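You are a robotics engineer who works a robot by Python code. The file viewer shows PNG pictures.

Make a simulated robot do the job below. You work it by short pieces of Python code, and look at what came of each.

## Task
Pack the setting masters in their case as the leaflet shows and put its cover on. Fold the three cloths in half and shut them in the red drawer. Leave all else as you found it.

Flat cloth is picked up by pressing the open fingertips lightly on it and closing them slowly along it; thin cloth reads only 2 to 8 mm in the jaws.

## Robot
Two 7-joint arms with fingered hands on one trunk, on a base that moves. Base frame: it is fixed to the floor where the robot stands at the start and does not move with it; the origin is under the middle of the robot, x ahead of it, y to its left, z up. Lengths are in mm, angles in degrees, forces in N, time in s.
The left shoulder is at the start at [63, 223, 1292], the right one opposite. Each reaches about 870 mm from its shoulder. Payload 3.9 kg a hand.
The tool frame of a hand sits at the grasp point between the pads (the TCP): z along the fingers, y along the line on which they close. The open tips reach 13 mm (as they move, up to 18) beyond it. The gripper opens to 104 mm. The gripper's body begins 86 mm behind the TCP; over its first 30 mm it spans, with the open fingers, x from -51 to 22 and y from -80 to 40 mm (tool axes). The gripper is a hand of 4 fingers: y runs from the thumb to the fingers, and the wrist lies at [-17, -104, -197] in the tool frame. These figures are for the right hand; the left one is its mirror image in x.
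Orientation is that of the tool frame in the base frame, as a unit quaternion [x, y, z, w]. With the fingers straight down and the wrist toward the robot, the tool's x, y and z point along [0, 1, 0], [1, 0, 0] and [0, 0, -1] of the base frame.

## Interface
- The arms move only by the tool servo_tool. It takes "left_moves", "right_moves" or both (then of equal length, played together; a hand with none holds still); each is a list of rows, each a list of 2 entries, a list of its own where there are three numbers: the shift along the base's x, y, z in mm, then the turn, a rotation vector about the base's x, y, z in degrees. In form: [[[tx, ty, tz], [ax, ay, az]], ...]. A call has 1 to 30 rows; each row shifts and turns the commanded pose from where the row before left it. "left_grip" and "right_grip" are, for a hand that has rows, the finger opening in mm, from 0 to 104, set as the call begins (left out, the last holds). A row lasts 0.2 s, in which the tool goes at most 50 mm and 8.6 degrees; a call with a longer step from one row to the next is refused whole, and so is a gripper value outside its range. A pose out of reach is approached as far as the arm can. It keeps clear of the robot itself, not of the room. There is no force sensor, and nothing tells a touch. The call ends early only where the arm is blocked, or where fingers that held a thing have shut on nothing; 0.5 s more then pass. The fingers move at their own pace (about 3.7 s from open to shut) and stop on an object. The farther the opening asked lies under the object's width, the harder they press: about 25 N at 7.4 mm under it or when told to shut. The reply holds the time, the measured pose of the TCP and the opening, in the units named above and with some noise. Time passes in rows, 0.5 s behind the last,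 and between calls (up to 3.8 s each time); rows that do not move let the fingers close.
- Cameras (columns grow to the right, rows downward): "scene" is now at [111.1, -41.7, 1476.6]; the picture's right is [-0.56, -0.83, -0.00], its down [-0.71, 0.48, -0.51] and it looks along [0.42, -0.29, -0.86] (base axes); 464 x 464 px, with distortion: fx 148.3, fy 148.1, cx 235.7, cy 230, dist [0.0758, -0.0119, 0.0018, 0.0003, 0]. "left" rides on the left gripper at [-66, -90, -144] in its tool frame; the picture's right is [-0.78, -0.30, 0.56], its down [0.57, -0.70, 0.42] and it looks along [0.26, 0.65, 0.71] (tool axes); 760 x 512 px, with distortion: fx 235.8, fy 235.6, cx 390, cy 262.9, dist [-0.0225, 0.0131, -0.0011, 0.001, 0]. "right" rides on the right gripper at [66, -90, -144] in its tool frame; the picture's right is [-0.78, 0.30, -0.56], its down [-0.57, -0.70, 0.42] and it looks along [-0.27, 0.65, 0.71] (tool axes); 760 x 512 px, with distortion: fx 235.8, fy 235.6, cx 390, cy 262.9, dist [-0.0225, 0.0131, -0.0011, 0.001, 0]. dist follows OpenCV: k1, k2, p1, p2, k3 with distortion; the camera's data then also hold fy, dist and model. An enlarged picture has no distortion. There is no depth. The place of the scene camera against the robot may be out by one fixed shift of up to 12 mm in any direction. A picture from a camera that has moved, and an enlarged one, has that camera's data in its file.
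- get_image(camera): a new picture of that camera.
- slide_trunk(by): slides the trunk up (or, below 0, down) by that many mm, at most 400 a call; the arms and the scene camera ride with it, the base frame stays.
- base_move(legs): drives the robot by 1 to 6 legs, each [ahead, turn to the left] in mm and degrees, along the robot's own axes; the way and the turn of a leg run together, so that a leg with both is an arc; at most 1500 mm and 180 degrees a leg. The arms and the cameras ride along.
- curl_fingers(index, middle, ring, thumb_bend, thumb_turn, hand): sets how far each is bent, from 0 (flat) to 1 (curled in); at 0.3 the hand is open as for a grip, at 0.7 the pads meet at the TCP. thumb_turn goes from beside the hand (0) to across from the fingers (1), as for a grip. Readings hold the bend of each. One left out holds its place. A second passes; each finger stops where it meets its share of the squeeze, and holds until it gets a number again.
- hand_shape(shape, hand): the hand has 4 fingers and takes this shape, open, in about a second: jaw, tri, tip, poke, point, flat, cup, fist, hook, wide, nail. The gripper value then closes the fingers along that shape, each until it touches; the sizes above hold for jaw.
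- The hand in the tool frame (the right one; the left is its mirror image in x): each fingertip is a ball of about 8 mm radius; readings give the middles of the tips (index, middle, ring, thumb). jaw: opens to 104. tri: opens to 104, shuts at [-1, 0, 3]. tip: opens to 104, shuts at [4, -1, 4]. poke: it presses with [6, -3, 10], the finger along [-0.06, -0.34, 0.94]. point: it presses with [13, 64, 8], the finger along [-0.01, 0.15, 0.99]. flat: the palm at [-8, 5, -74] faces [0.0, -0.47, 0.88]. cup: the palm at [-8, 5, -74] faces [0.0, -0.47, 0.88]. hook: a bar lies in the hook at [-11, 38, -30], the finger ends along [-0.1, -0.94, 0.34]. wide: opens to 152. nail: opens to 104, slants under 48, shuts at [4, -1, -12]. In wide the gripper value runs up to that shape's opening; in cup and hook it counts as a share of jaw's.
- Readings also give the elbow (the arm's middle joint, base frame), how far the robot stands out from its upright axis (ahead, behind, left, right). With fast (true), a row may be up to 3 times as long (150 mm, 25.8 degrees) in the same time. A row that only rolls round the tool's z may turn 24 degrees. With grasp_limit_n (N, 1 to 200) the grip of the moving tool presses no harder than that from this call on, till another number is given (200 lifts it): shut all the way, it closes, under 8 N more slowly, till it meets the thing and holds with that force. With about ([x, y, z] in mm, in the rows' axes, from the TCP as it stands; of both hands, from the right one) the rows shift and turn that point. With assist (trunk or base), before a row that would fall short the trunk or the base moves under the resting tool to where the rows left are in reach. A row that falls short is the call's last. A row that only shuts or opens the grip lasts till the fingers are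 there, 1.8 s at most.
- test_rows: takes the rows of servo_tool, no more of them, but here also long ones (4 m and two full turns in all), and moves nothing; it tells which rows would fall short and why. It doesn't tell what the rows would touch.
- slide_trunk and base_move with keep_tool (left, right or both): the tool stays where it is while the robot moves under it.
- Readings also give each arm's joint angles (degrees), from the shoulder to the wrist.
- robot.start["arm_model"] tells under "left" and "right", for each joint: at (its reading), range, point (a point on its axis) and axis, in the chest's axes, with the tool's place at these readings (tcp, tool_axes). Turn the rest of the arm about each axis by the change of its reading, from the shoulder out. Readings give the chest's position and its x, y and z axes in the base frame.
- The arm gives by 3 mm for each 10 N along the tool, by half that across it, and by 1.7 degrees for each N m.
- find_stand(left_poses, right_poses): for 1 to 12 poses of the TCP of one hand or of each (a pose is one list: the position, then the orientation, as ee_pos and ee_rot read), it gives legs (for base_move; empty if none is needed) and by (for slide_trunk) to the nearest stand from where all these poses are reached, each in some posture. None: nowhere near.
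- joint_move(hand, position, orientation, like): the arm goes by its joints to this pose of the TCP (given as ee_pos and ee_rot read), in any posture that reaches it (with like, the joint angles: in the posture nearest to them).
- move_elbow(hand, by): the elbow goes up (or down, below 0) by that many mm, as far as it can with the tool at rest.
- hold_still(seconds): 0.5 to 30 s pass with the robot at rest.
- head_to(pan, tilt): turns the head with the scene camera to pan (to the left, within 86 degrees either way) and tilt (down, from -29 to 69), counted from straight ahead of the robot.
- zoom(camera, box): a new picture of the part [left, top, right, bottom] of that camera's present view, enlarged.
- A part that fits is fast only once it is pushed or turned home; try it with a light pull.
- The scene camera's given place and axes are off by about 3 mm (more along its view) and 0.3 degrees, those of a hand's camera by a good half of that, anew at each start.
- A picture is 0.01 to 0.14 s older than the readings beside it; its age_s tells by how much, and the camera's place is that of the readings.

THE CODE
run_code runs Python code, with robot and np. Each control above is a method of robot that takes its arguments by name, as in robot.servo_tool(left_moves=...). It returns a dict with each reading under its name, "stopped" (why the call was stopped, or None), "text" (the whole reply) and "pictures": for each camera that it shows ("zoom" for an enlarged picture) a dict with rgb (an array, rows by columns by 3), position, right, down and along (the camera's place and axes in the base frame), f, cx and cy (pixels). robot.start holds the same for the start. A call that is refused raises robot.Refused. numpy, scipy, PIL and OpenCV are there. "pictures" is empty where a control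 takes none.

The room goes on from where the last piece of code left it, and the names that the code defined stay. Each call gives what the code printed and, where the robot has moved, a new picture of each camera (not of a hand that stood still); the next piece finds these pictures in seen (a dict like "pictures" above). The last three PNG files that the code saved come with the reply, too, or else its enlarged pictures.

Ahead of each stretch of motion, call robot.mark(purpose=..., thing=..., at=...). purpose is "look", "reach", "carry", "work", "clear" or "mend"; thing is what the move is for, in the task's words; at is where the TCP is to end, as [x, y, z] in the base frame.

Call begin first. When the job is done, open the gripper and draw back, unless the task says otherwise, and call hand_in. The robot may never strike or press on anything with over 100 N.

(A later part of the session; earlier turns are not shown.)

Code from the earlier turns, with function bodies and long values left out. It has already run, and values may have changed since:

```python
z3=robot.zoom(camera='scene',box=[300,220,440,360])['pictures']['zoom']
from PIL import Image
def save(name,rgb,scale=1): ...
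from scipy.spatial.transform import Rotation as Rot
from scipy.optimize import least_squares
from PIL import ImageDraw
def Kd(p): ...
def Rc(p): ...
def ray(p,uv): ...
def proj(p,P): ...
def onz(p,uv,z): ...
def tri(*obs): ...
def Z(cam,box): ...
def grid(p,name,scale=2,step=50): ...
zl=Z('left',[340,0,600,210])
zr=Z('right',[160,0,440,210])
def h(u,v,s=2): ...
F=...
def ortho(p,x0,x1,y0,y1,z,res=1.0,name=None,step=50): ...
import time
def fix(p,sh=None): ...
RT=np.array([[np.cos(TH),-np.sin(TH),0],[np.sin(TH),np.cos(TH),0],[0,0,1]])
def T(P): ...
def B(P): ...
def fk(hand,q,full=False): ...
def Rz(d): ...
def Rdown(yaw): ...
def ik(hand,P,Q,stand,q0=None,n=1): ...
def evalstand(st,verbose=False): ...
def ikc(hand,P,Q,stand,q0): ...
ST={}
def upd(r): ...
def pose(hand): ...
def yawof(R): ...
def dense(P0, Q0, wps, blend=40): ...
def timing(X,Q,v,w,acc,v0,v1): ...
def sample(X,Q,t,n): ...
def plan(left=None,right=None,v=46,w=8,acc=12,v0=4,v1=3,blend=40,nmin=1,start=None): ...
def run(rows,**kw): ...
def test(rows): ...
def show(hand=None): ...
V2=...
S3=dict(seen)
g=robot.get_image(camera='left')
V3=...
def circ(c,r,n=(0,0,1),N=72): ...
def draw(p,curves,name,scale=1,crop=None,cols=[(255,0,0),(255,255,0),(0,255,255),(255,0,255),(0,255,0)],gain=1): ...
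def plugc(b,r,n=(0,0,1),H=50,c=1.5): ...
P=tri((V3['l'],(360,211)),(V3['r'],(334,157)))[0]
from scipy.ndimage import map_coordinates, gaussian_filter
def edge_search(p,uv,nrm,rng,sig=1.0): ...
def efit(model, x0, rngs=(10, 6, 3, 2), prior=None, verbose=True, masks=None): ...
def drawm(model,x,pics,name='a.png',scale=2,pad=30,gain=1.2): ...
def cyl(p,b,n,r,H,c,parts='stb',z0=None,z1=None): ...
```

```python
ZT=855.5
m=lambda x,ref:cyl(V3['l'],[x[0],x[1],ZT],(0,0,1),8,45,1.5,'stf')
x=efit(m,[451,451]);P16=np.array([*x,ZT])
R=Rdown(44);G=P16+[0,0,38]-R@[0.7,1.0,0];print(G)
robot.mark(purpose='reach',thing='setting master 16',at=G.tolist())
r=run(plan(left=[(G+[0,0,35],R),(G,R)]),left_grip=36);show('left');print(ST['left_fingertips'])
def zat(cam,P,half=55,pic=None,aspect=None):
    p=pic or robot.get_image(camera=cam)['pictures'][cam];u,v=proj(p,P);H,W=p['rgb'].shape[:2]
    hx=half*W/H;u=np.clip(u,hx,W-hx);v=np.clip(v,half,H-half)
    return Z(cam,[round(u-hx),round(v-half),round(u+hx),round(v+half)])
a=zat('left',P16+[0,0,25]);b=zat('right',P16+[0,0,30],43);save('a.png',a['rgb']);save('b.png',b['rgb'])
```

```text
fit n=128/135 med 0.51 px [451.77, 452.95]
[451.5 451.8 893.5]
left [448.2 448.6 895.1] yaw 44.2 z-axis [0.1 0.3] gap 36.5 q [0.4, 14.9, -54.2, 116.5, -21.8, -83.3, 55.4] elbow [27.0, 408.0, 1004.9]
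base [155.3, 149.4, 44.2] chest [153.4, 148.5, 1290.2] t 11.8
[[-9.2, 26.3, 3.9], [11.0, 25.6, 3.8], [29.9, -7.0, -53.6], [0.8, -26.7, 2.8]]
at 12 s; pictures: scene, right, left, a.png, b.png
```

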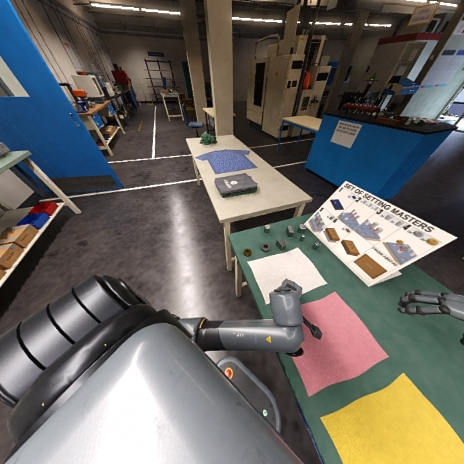

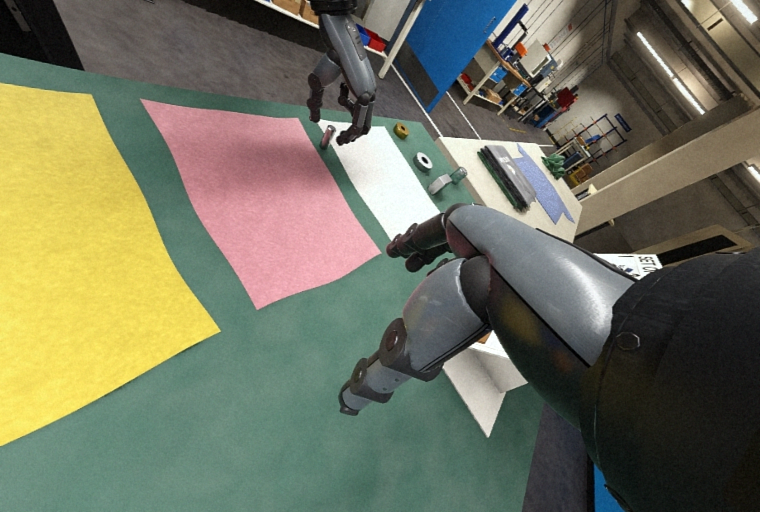

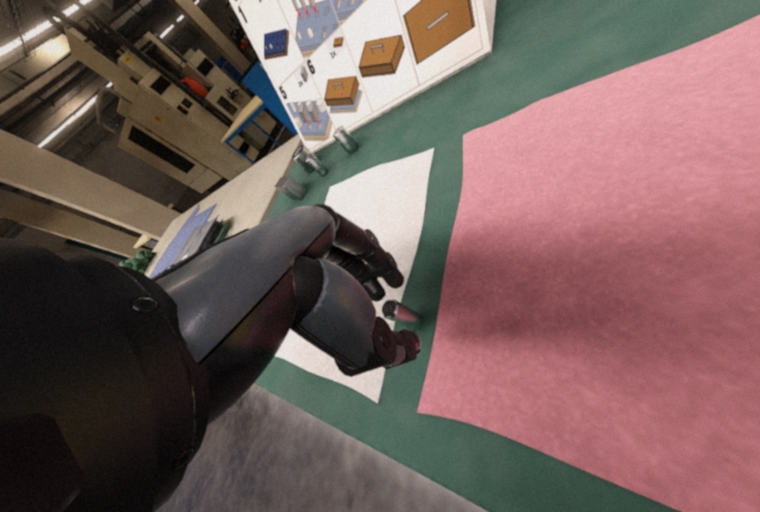

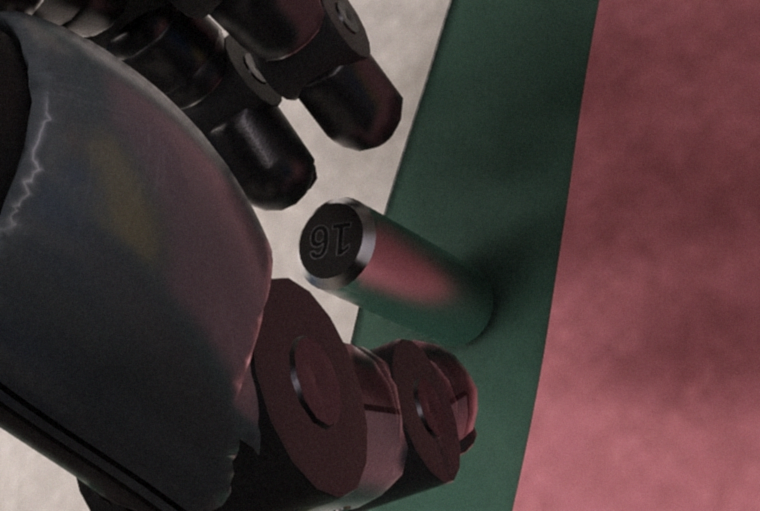

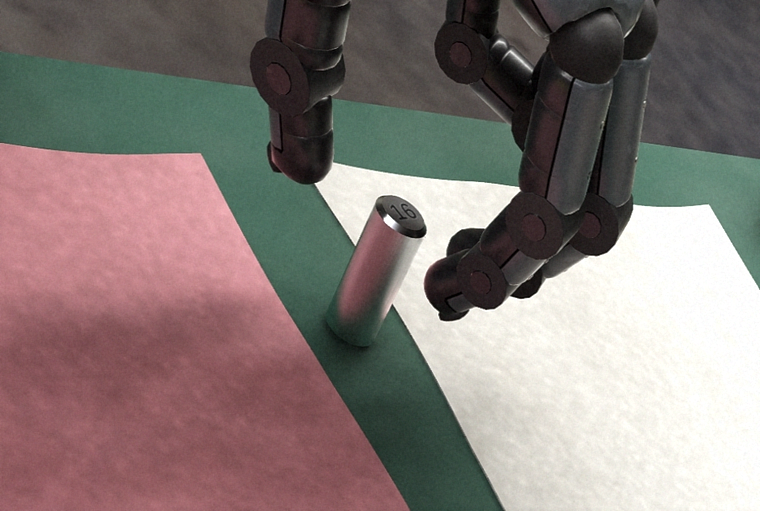

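```python
m=lambda x,ref:cyl(a,x[:3],(0,0,1),8,45,1.5,'stfb')
x=efit(m,[*onz(a,(331,240),900.5)[:2],ZT],prior=[9,9,5]);xl=x
m2=lambda x,ref:cyl(b,x[:3],(0,0,1),8,45,1.5,'stfb')
xr=efit(m2,[*onz(b,(403,212),900.5)[:2],ZT],prior=[9,9,5])
def tips(hand):
    P,R=pose(hand);return P+np.array(ST[hand+'_fingertips'])@R.T
def ball(p,c,r=8): return circ(c,r,np.array(p['position'])-c)
draw(a,[ball(a,t) for t in tips('left')[[0,1,3]]]+[c for _,c in m(xl,xl)],'a.png',1.5,(150,50,560,480),gain=1.8)
draw(b,[ball(b,t) for t in tips('left')[[0,1,3]]]+[c for _,c in m2(xr,xr)],'b.png',2,(220,100,560,380),gain=1.8)
P,R=pose('left');print(R.T@(xl-P))
```

```text
fit n=153/165 med 0.25 px [450.09, 452.93, 849.91]
fit n=158/165 med 0.25 px [450.18, 454.48, 855.53]
[ 1.7  4.1 45.2]
at 12 s; pictures: a.png, b.png
```

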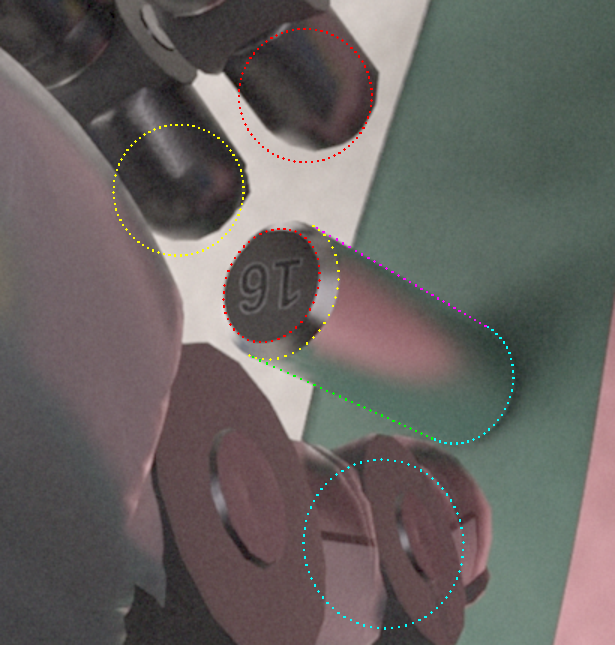

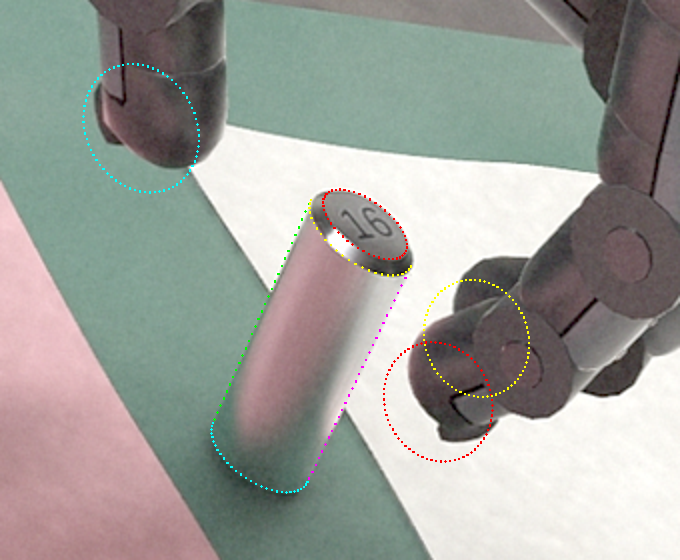

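```python
def unc(u,v,s,o): return ((u+.5)/s-.5+o[0],(v+.5)/s-.5+o[1])
def shift_to(p,pairs):
    return least_squares(lambda s:np.r_[np.concatenate([proj(p,np.array(P)-s)-uv for P,uv in pairs]),s*.5],np.zeros(3)).x
tp=tips('left')
sa=shift_to(a,[(tp[0],unc(311,83,1.5,(150,50))),(tp[1],unc(185,175,1.5,(150,50)))])
sb=shift_to(b,[(tp[0],unc(462,377,2,(220,100))),(tp[3],unc(168,112,2,(220,100)))])
print(sa,R.T@sa,sb)
top=tri((fix(a,sa),proj(a,xl+[0,0,45])),(fix(b,sb),proj(b,xr+[0,0,45])));print(top,R.T@(top[0]-P))
```

```text
[-1.9 -0.3  0.5] [ 1.1 -1.6 -0.5] [ 2.3 -4.2 -2.4]
(array([448.3, 453.4, 894.8]), [0.2, 0.2]) [3.4 3.4 0.3]
at 12 s; pictures: none, as the robot has not moved
```

```python
CL=np.array([1.1,-1.6,-0.5])
G=P+R@[2.5,2.4,7.3]
robot.mark(purpose='reach',thing='setting master 16',at=G.tolist())
run(plan(left=[(G,Rdown(44))]))
Z0=[[[0,0,0],[0,0,0]]]
r=upd(robot.servo_tool(left_moves=Z0,left_grip=0,grasp_limit_n=15));show('left');print(ST['left_fingertips'],ST['left_bend']);print(r['text'][:300])
a=zat('left',P16+[0,0,25]);b=zat('right',P16+[0,0,30],43);save('a.png',a['rgb']);save('b.png',b['rgb'])
```

```text
left [448.6 452.7 887.4] yaw 43.6 z-axis [ 0.  -0.3] gap 9.7 q [0.3, 15.4, -53.5, 115.7, -20.6, -81.7, 55.0] elbow [24.9, 409.0, 1005.0]
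base [155.3, 149.4, 44.2] chest [153.8, 148.6, 1290.1] t 14.7
[[-8.5, 11.2, 4.3], [11.7, 10.1, 3.0], [29.6, -6.9, -59.5], [0.0, -12.7, 1.5]] [0.68, 0.69, 0.99, 0.66, 1.0]
time: 14.7
left_ee_pos: [448.6, 452.7, 887.4]
left_ee_rot: [0.394, 0.919, -0.002, 0.001]
left_finger_gap: 9.7
left_shape: tri
left_bend: [0.68, 0.69, 0.99, 0.66, 1.0]
left_fingertips: [[-8.5, 11.2, 4.3], [11.7, 10.1, 3.0], [29.6, -6.9, -59.5], [0.0, -12.7, 1.5]]
left_joint angles: [0.3, 15.4, -53.5,
at 15 s; pictures: scene, left, a.png, b.png
```

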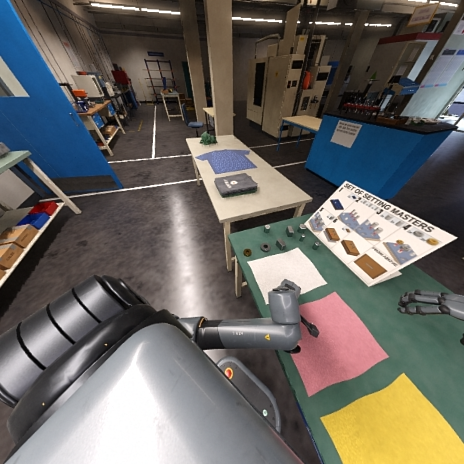

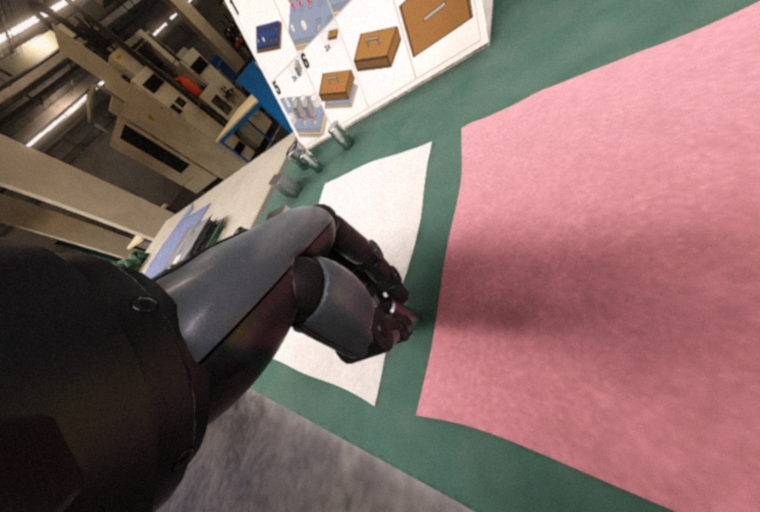

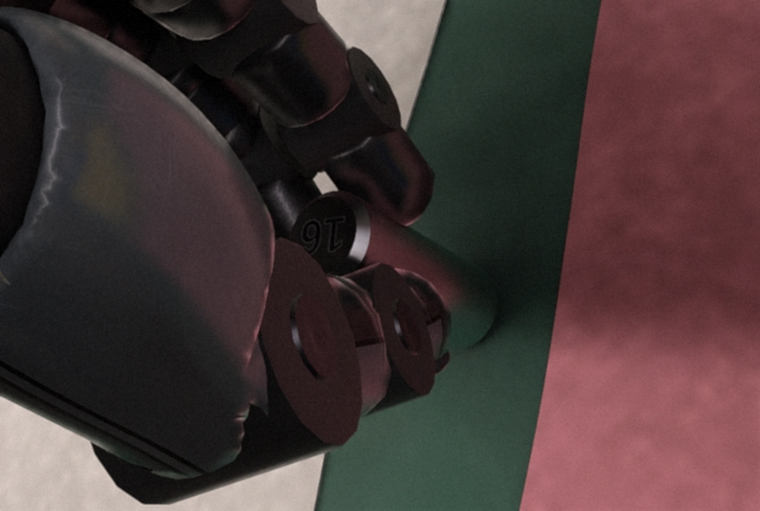

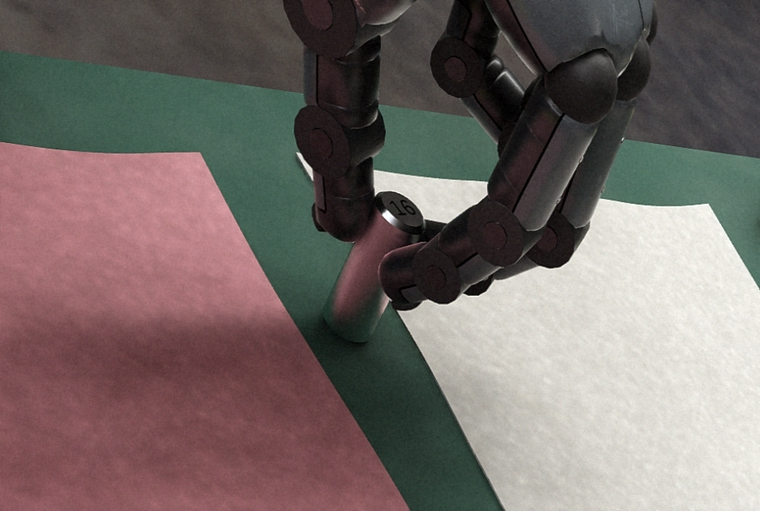

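```python
P,R=pose('left')
robot.mark(purpose='carry',thing='setting master 16',at=[500,-145,965])
run(plan(left=[(P+[0,0,78],Rdown(44))],acc=8));show('left')
r=upd(robot.base_move(legs=[[0,-81]]));show();print(ST['left_fingertips'])
```

```text
left [448.6 452.4 965.7] yaw 44.2 z-axis [ 0.1 -0.2] gap 8.6 q [4.7, 11.9, -51.9, 124.4, -18.9, -95.1, 50.3] elbow [54.0, 413.0, 1004.9]
base [155.3, 149.4, 44.2] chest [153.8, 148.8, 1290.1] t 16.3
left [497.6 -98.2 965.7] yaw -37.3 z-axis [ 0.2 -0.2] gap 7.8 q [4.7, 12.0, -52.3, 124.3, -19.4, -95.0, 50.4] elbow [401.0, 286.1, 1004.8]
right [ 400.7 -440.4 1005.1] yaw 44.9 z-axis [ 0.1 -0. ] gap 103.7 q [30.2, 65.2, -23.4, 91.7, 103.4, -79.7, -63.0] elbow [33.1, -348.1, 1200.0]
base [154.4, 153.3, -37.3] chest [154.0, 148.7, 1290.0] t 20.4
[[-8.5, 11.2, 4.3], [11.7, 10.1, 3.0], [30.0, -3.7, -65.1], [0.0, -12.7, 1.5]]
at 20 s; pictures: scene, right, left
```

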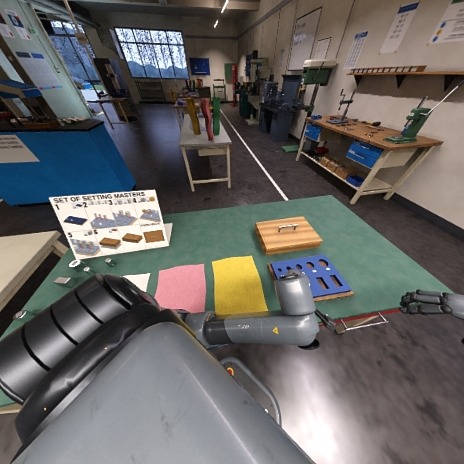

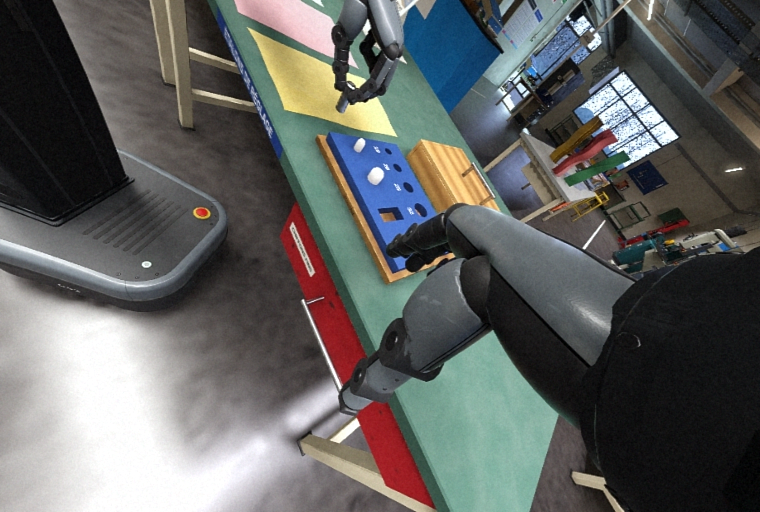

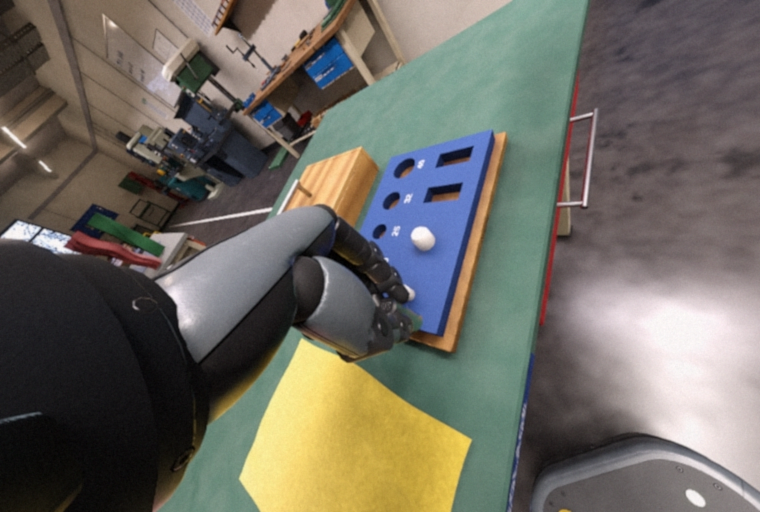

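```python
S4=dict(seen)
V4={'l':Z('left',[350,120,530,360]),'l2':Z('left',[355,125,520,265]),'r':Z('right',[305,120,460,290]),'r2':Z('right',[335,130,445,230]),'s':Z('scene',[262,235,362,325]),'rp':Z('right',[305,40,420,126]),'lp':Z('left',[350,260,480,370])}
# local frame of the case
C0=np.array([607,-219,888.5]);
def loc(P): return (np.array(P)-C0)@RT
for nm,p,pts in [('lcase',V2['l_case'],{'nl':(198,453),'fl':(49,345),'fr':(342,42),'nr':(658,28),'h16':(101,336),'h20':(150,288),'h25':(206,233),'h32':(273,167),'h40':(355,86),'s1fl':(335,194),'s1fr':(371,159),'s1nr':(458,169),'s1nl':(415,210),'s2fl':(426,107),'s2fr':(466,70),'s2nr':(567,70),'s2nl':(519,112),'peg1':(188,376),'peg2':(282,283)}),
 ('scene',fix(z3),{k:h(*v[2]) for k,v in F.items() if v[2] and k[:2] not in('wo','bl')})]:
    print(nm,{k:loc(onz(p,uv,888.5))[:2].round(1).tolist() for k,uv in pts.items()})
save('a.png',V4['l']['rgb']);save('b.png',V4['r']['rgb']);save('c.png',V4['rp']['rgb'])
for nm,P_,yw in [('h40',[668,-317,903],-70),('s2',[582,-329,903],-81.7)]:
    test(plan(left=[(np.array(P_)+[0,0,60],Rdown(yw)),(P_,Rdown(yw))]))
```

```text
lcase {'nl': [-90.5, 133.5], 'fl': [84.8, 135.9], 'fr': [93.4, -141.7], 'nr': [-85.0, -142.1], 'h16': [46.7, 109.4], 'h20': [46.5, 64.5], 'h25': [46.5, 15.3], 'h32': [46.7, -40.9], 'h40': [47.0, -106.0], 's1fl': [-14.6, -30.4], 's1fr': [-14.1, -56.1], 's1nr': [-65.6, -56.8], 's1nl': [-66.5, -30.1], 's2fl': [-14.2, -93.1], 's2fr': [-14.8, -118.5], 's2nr': [-66.0, -118.5], 's2nl': [-65.1, -92.9], 'peg1': [-41.9, 101.7], 'peg2': [-38.7, 29.9]}
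scene {'nr': [-86.0, -141.0], 'fr': [92.0, -142.2], 'nl': [-90.2, 135.1], 'fl': [87.7, 135.9], 's1fl': [-15.2, -29.8], 's1fr': [-14.2, -56.6], 's1nr': [-66.6, -56.6], 's1nl': [-66.8, -28.8], 's2fl': [-14.8, -91.9], 's2fr': [-13.8, -119.1], 's2nr': [-66.2, -118.3], 's2nl': [-66.5, -91.2], 'h40': [47.2, -106.2], 'h32': [47.2, -41.0], 'h25': [46.8, 15.2], 'h20': [47.4, 65.0], 'h16': [46.8, 109.0]}
11 rows: every row is in reach
left fingertips at the last pose, as now bent (base frame): [[664.0, -330.0, 899.0], [681.0, -323.0, 900.0], [694.0, -303.0, 968.0], [663.0, -305.0, 901.0]]
11 rows: every row is in reach
left fingertips at the last pose, as now bent (base frame): [[575.0, -341.0, 899.0], [594.0, -337.0, 900.0], [610.0, -321.0, 968.0], [579.0, -316.0, 901.0]]
at 20 s; pictures: scene, a.png, b.png, c.png
```

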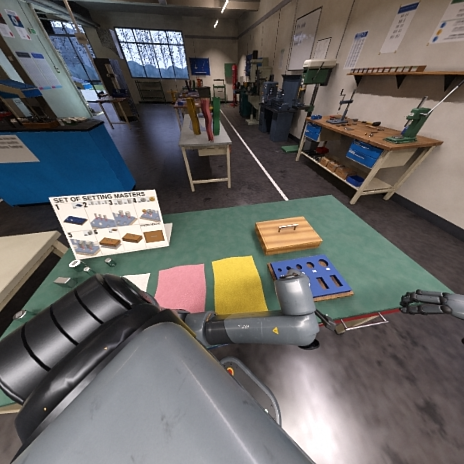

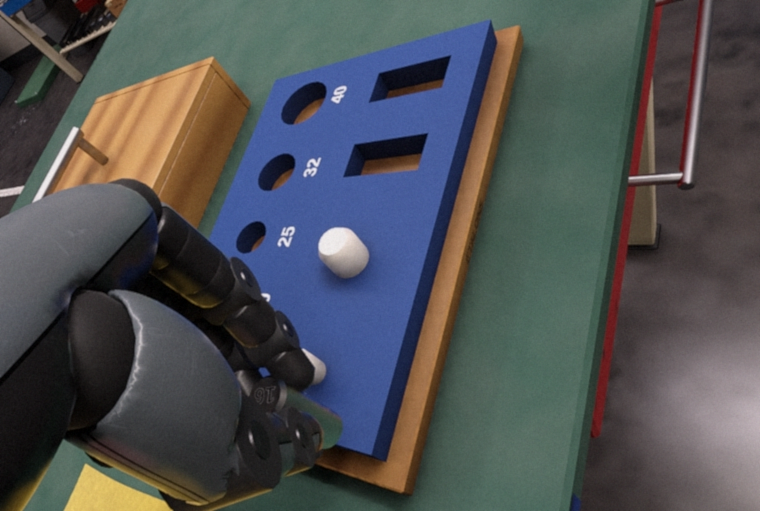

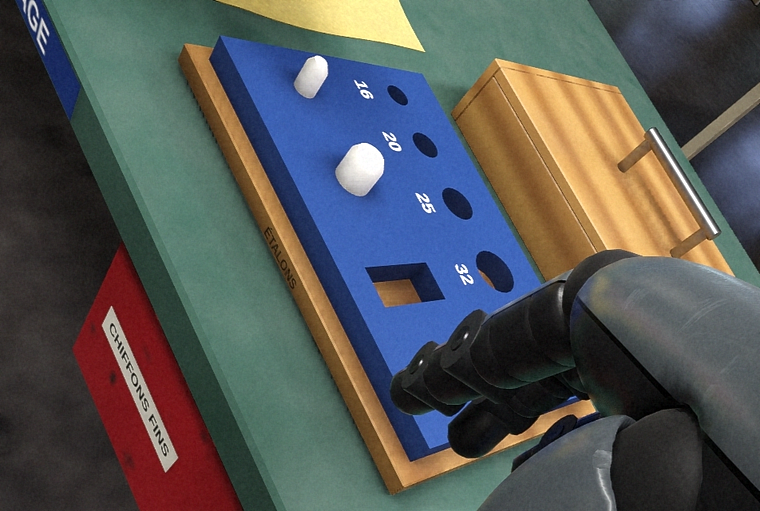

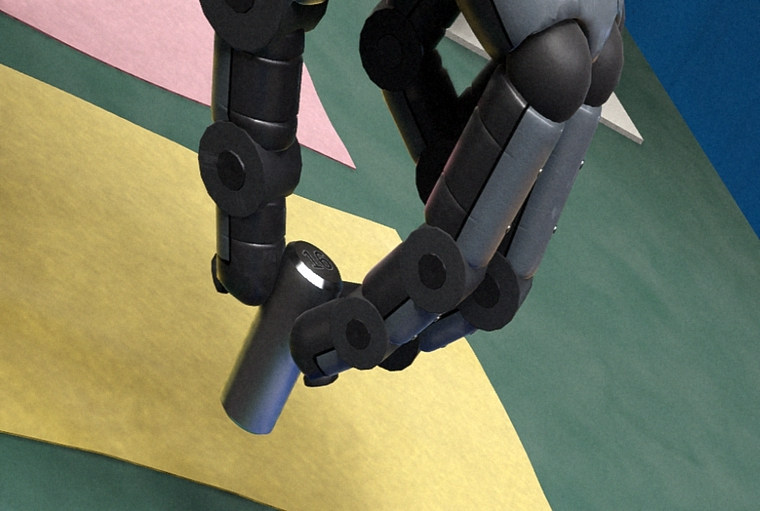

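```python
from scipy.ndimage import binary_dilation,binary_opening
def bluemask(p):
    q=dict(p);im=gaussian_filter(p['rgb'].astype(float),(1,1,0));bl=(im[...,2]>1.6*im[...,0])&(im[...,2]>1.25*im[...,1])&(im[...,2]>45)
    q['mask']=~binary_dilation(binary_opening(bl,iterations=2),iterations=5);q.pop('_g',None);return q
def seg(a,b,n=20,m=.06): return np.array(a,float)+(np.array(b,float)-np.array(a,float))*np.linspace(m,1-m,n)[:,None]
def rect(a,b,ha,hb,z=0,n=20):
    c=[(a+ha,b+hb,z),(a+ha,b-hb,z),(a-ha,b-hb,z),(a-ha,b+hb,z)];return [seg(c[i],c[(i+1)%4],n) for i in range(4)]
def casecurves(g):
    out=rect(0,0,g[0],g[1],0,40)
    for i in range(5): out.append(circ([g[2],g[3+i],0],g[8+i],N=40))
    for i in range(2): out+=rect(g[13],g[14+i],g[16],g[17],0,12)
    return out
def casepose(x): return C0+x[:3],Rot.from_rotvec(np.radians(x[3:6])).as_matrix()@RT
def place(Cs,x):
    t,Rm=casepose(x);return [c@Rm.T+t for c in Cs]
g0=np.array([89,139,46.3,112.3,68,18.3,-38,-103,8.7,10.7,13.2,16.7,20.7,-41,-40,-102.5,26,13.2])
views=[V2['l_case'],V2['r_case'],zr,zl,V4['l2'],V4['r'],fix(z3),V4['r2']]
views=[bluemask(v) for v in views];XP=[]
for i,v in enumerate(views):
    x=efit(lambda x,ref:[(v,c) for c in place(casecurves(g0),x)],[0,-3,0,0,0,0],rngs=(20,14,8,4,2),prior=[8,8,5,.5,.5,.5]);XP.append(x)
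```

```text
fit n=461/461 med 0.28 px [3.47, -3.48, -1.01, -0.24, -0.01, 0.22]
fit n=259/461 med 0.41 px [-1.44, -4.72, 1.83, -0.52, 0.29, -0.03]
fit n=287/461 med 0.24 px [5.5, -1.57, -3.53, -0.19, -0.22, -0.22]
fit n=461/461 med 0.26 px [3.33, -2.78, 0.11, -0.23, -0.09, 0.32]
fit n=265/461 med 0.22 px [2.19, -2.79, -4.46, -0.48, 0.1, 0.26]
fit n=321/461 med 0.23 px [1.2, -0.43, -2.1, 0.29, 0.67, 0.26]
fit n=461/461 med 0.25 px [3.23, -3.6, -2.21, 0.05, -0.19, -0.02]
fit n=289/461 med 0.30 px [1.27, -0.7, -1.97, 0.29, 0.71, 0.33]
at 20 s; pictures: none, as the robot has not moved
```

```python
g=g0.copy()
for it in range(2):
    g=efit(lambda gg,ref:[(v,c) for v,x in zip(views,XP) for c in place(casecurves(gg),x)],g,rngs=(3,2))
    for i,v in enumerate(views):
        XP[i]=efit(lambda x,ref:[(v,c) for c in place(casecurves(g),x)],XP[i],rngs=(2,),prior=[8,8,5,.5,.5,.5],verbose=False)
CG=g
drawm(lambda x,ref:[(views[1],c) for c in place(casecurves(g),x)],XP[1],[views[1]],'a.png',2)
drawm(lambda x,ref:[(views[7],c) for c in place(casecurves(g),x)],XP[7],[views[7]],'b.png',1.7)
```

```text
fit n=2821/3688 med 0.25 px [88.96, 139.0, 46.18, 112.38, 68.28, 18.22, -38.04, -103.15, 8.64, 10.65, 13.19, 16.69, 20.54, -42.06, -40.0, -102.25, 25.5, 13.37]
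fit n=2850/3688 med 0.25 px [88.9, 139.0, 46.06, 112.41, 68.29, 18.18, -38.05, -103.2, 8.64, 10.65, 13.19, 16.69, 20.56, -42.43, -40.03, -102.21, 25.8, 13.37]
at 20 s; pictures: a.png, b.png
```

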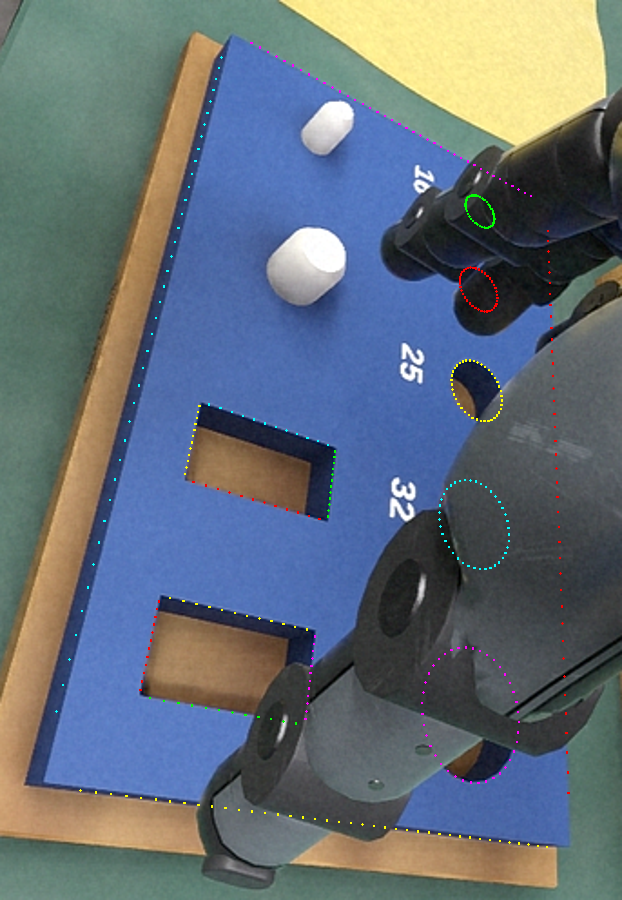

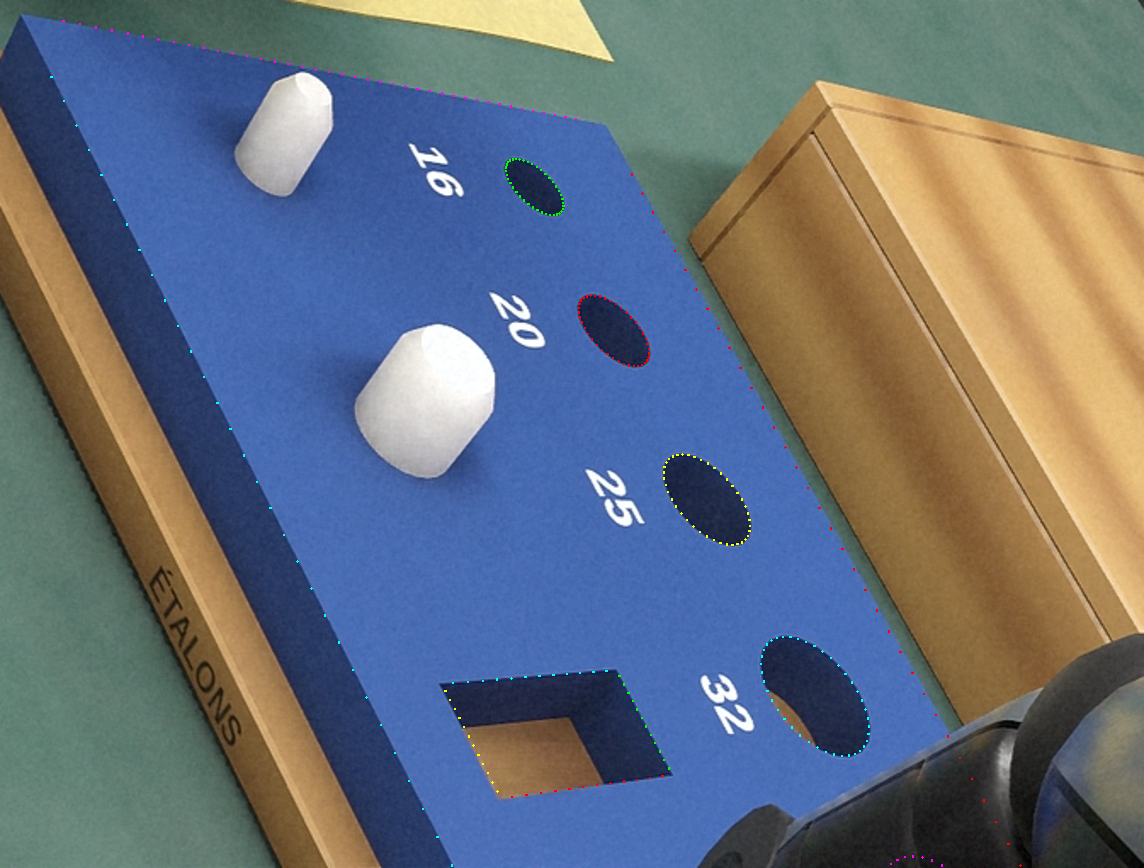

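```python
def jm(x,ref): return [(v,c) for i,v in enumerate(views) for c in place(casecurves(x[:18]),x[18+6*i:24+6*i])]
x=np.r_[CG,np.concatenate(XP)];x[0]=88;
x=efit(jm,x,rngs=(9,6,3,2),prior=np.r_[[3]*18,[5,5,4,.6,.6,.6]*len(views)],verbose=False)
CG=x[:18];XP=list(x[18:].reshape(-1,6));print(np.round(CG,2).tolist());print(np.round(XP,2).tolist())
drawm(lambda x,ref:[(views[1],c) for c in place(casecurves(CG),x)],XP[1],[views[1]],'a.png',2)
def tocase(p,x):
    t,Rm=casepose(x);q={k:v for k,v in p.items() if k!='mask'};q['position']=(np.array(p['position'])-t)@Rm
    for k in('right','down','along'): q[k]=np.array(p[k])@Rm
    return q
cv=[tocase(v,x) for v,x in zip(views,XP)]
for nm,us in [('peg1',[(188,376),(392,75),None]),('peg2',[(282,283),(380,150),None])]:
    print(nm,onz(cv[0],us[0],0),onz(cv[1],us[1],0))
```

```text
[88.99, 139.03, 45.01, 112.32, 68.2, 18.01, -38.15, -103.35, 8.58, 10.62, 13.15, 16.63, 20.56, -43.23, -40.17, -102.36, 25.85, 13.37]
[[4.09, -3.23, -0.78, -0.14, -0.22, 0.48], [1.67, -3.05, -0.26, -0.15, 0.43, -0.06], [6.46, -1.35, -3.16, -0.21, 0.11, -0.15], [4.46, -2.61, 0.05, -0.23, -0.25, 0.51], [1.29, -1.53, -2.79, -0.2, 0.02, 0.46], [0.86, -0.97, -1.22, 0.09, 0.39, -0.01], [4.59, -3.55, -2.58, 0.04, -0.29, 0.13], [0.93, -1.13, -1.18, 0.09, 0.42, -0.01]]
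peg1 [-43.4 105.3   0. ] [-41.  108.5   0. ]
peg2 [-41.   33.4   0. ] [-41.3  37.7   0. ]
at 20 s; pictures: a.png
```

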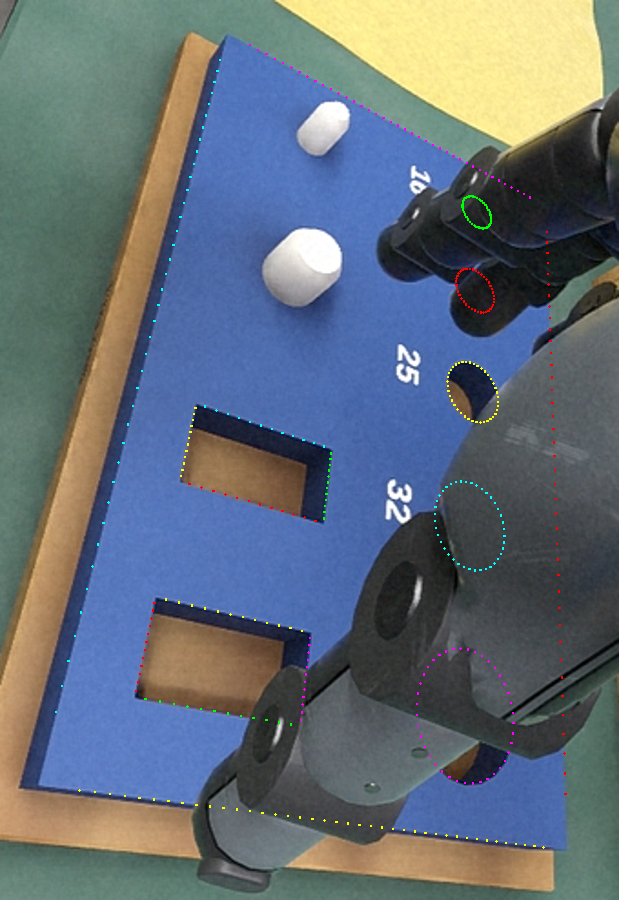

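```python
def pegm(x,ref,vs):
    out=[]
    for p in vs:
        out+=cyl(p,[x[0],x[1],0],(0,0,1),x[2],x[3],0,'sb',0.5,x[3]-x[5]-.5)
        out+=cyl(p,[x[0],x[1],0],(0,0,1),x[4],x[3],0,'t')
    return out
vs=[cv[0],cv[1],cv[7],cv[3]]
pg1=efit(lambda x,ref:pegm(x,ref,vs),[-43,107,7.3,22,4.5,5],rngs=(8,5,3,2),prior=[5,5,2,3,2,.01]);drawm(lambda x,ref:pegm(x,ref,vs),pg1,vs,'a.png',4,15,.6)
pg2=efit(lambda x,ref:pegm(x,ref,vs),[-43,36,12,22,9,5],rngs=(8,5,3,2),prior=[5,5,2,3,2,.01]);drawm(lambda x,ref:pegm(x,ref,vs),pg2,vs,'b.png',4,15,.6)
lp=tocase(V4['lp'],XP[4]);rp=tocase(V4['rp'],XP[5])
def nvec(x): return np.array([np.tan(np.radians(x[3])),np.tan(np.radians(x[4])),1.])
def pm(x,ref): return cyl(lp,x[:3],nvec(x),8,45,1.5,'stb')+cyl(rp,x[:3],nvec(x),8,45,1.5,'stb')
P,R=pose('left');t,Rm=casepose(XP[4]);b0=(P+R@[0,0,38]-t)@Rm
top=tri((rp,(316,258)),(lp,(330,248)));print(b0,top)
x=efit(pm,[*(top[0]-[0,0,45]),0,0],rngs=(16,10,6,3,2),prior=[5,5,5,5,5]);drawm(pm,x,[lp,rp],'c.png',3,30,1.8)
print('in tool',R.T@(t+Rm@x[:3]-P),np.degrees(R.T@Rm@nvec(x)))
```

```text
fit n=525/560 med 0.01 px [-43.22, 105.26, 7.4, 22.09, 4.45, 5.0]
fit n=525/560 med 0.13 px [-43.19, 35.06, 11.88, 22.06, 8.97, 5.0]
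[-90.7 137.5  42.4] (array([-97.8, 135.8,  87.9]), [7.0, 7.0])
fit n=104/280 med 0.35 px [-100.33, 134.24, 42.96, 5.53, 2.9]
in tool [-9.2 -4.3 37.4] [  6.2   1.9 -57.3]
at 20 s; pictures: a.png, b.png, c.png
```

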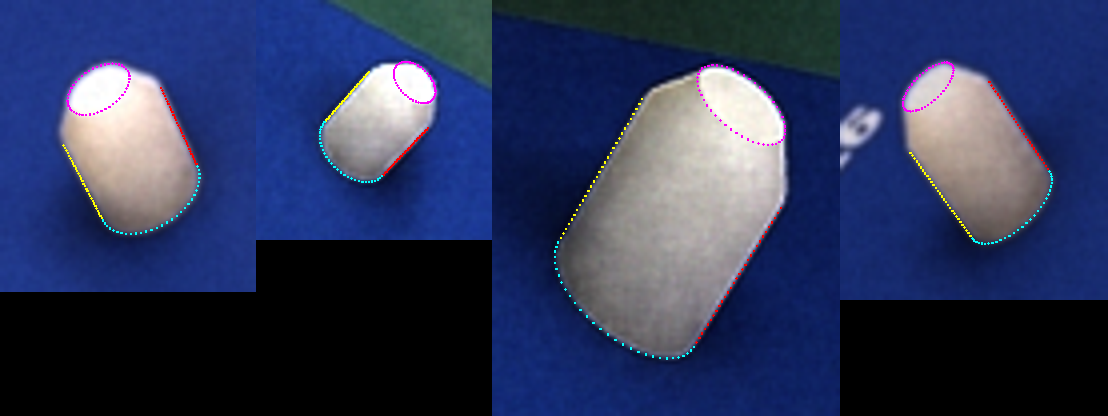

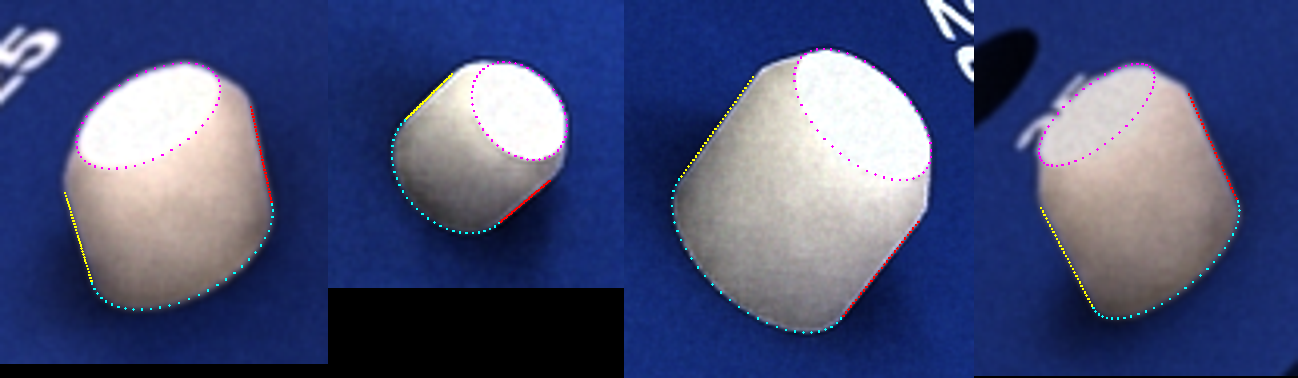

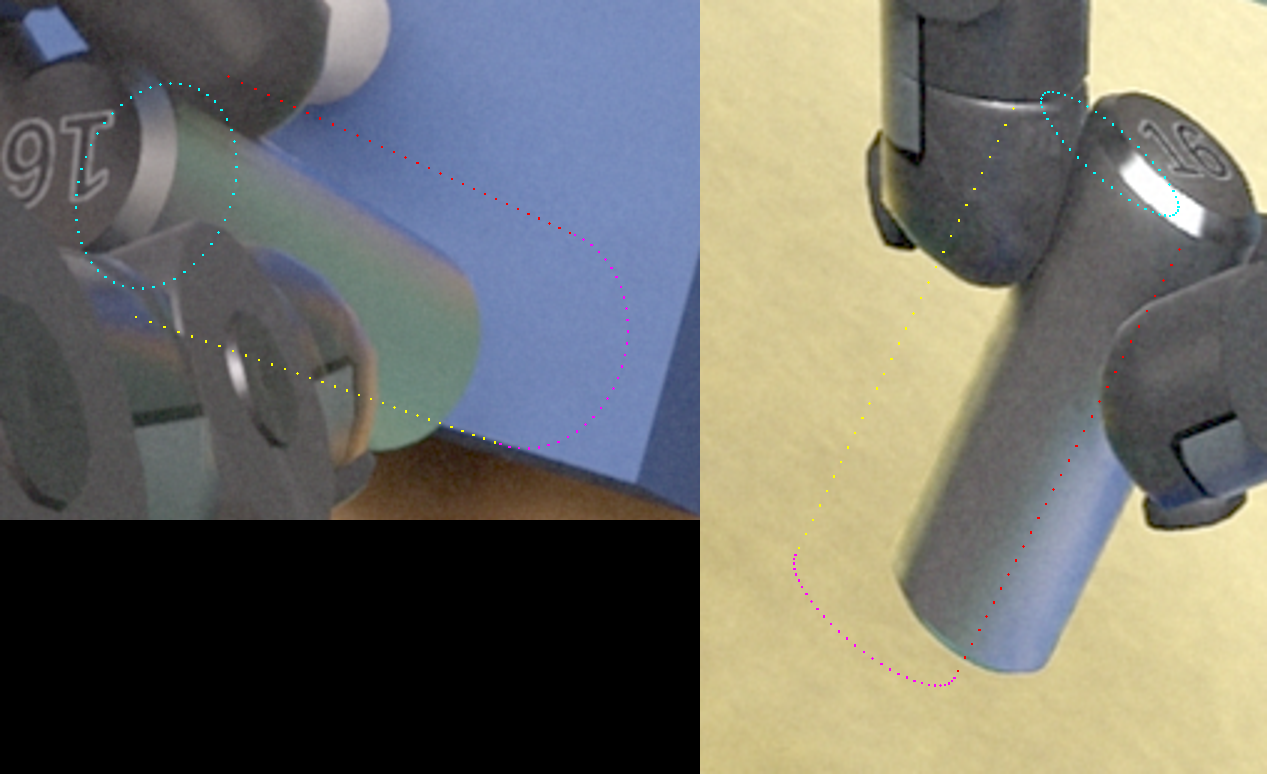

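```python
x=efit(pm,[*(b0+[0,-1.5,0]),0,0],rngs=(16,10,6,3,2),prior=[5,5,5,5,5]);drawm(pm,x,[lp,rp],'c.png',3,30,1.8)
print('in tool',R.T@(t+Rm@x[:3]-P),np.degrees(R.T@Rm@nvec(x)))
```

```text
fit n=178/280 med 0.51 px [-88.74, 137.8, 44.16, -3.42, -2.11]
in tool [ 1.6  1.1 36.2] [ -3.8  -0.7 -57.3]
at 20 s; pictures: c.png
```

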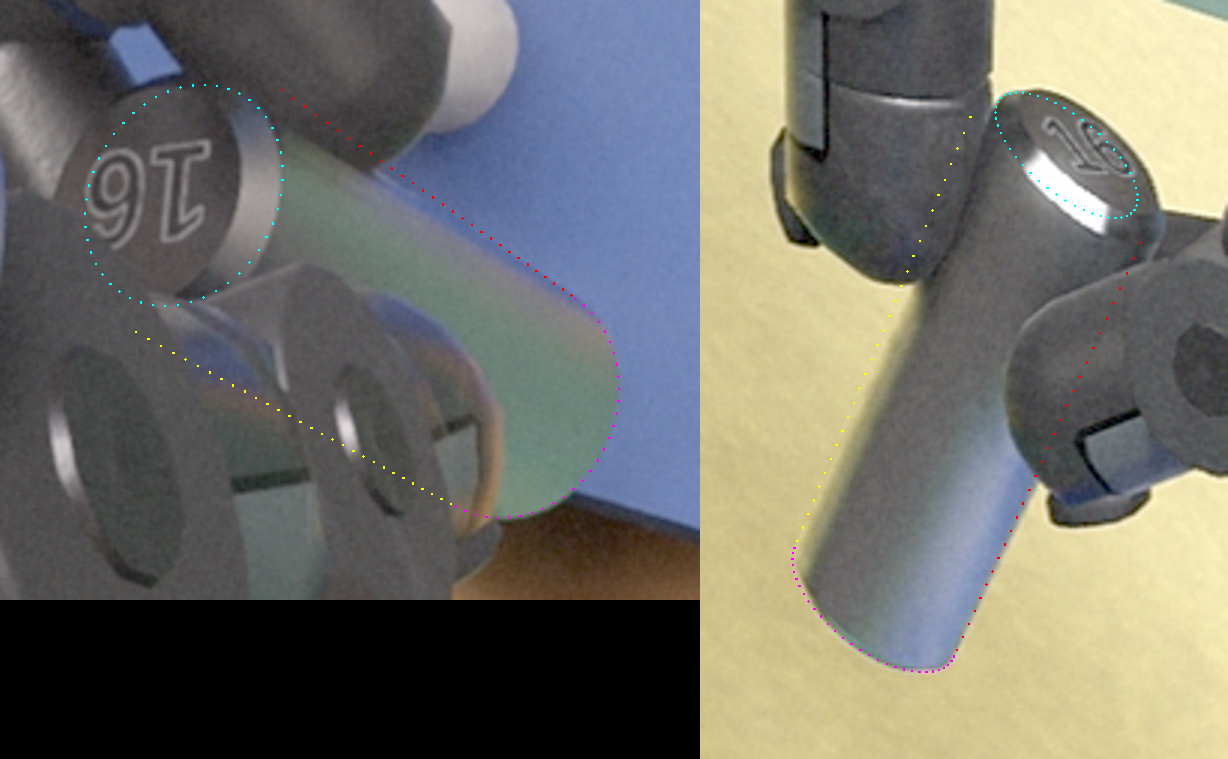

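```python
def escore(model,x):
    s=0
    for p,C in model(x,x):
        uv=proj(p,C);tg=np.gradient(uv,axis=0);tg/=np.linalg.norm(tg,axis=1)[:,None]+1e-9;n=np.stack([-tg[:,1],tg[:,0]],1)
        d,wt=edge_search(p,uv,n,2.5)
        if p.get('mask') is not None: wt=wt*(map_coordinates(p['mask'].astype(float),[uv[:,1],uv[:,0]],order=0,mode='nearest')<.5)
        s+=(wt*np.exp(-.5*(d/.8)**2)).sum()
    return s
def mfit(model,x0,sd,n=14,prior=None,rngs=(9,5,3,2)):
    rs=np.random.RandomState(1);out=[];x0=np.array(x0,float)
    for rnd in range(2):
        for i in range(n if rnd==0 else n//2):
            xs=x0+(rs.randn(len(x0))*np.array(sd)*(1 if rnd==0 else .5) if i else 0)
            x=efit(model,xs,rngs=rngs,prior=prior,verbose=False);out.append((escore(model,x),x))
        out.sort(key=lambda t:-t[0]);x0=out[0][1]
    for s,x in out[:3]: print('  %.0f'%s,np.round(x,2).tolist())
    return out[0][1]
def pm(x,ref): return cyl(lp,x[:3],nvec(x),8,45,1.5,'stbf')+cyl(rp,x[:3],nvec(x),8,45,1.5,'stbf')
t0=time.time();x=mfit(pm,[-88.7,137.8,44.2,0,0],[1,1,1,2,2],prior=[5,5,5,8,8]);drawm(pm,x,[lp,rp],'c.png',3,30,1.8);print(time.time()-t0)
print('in tool',R.T@(t+Rm@x[:3]-P),np.degrees(R.T@Rm@nvec(x)))
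```

```text
156 [-89.21, 137.68, 44.57, -0.09, -1.16]
  156 [-89.2, 137.68, 44.57, -0.1, -1.16]
  156 [-89.2, 137.67, 44.57, -0.1, -1.15]
7.720869302749634
in tool [ 1.2  0.9 35.8] [ -0.7   0.9 -57.3]
at 20 s; pictures: c.png
```

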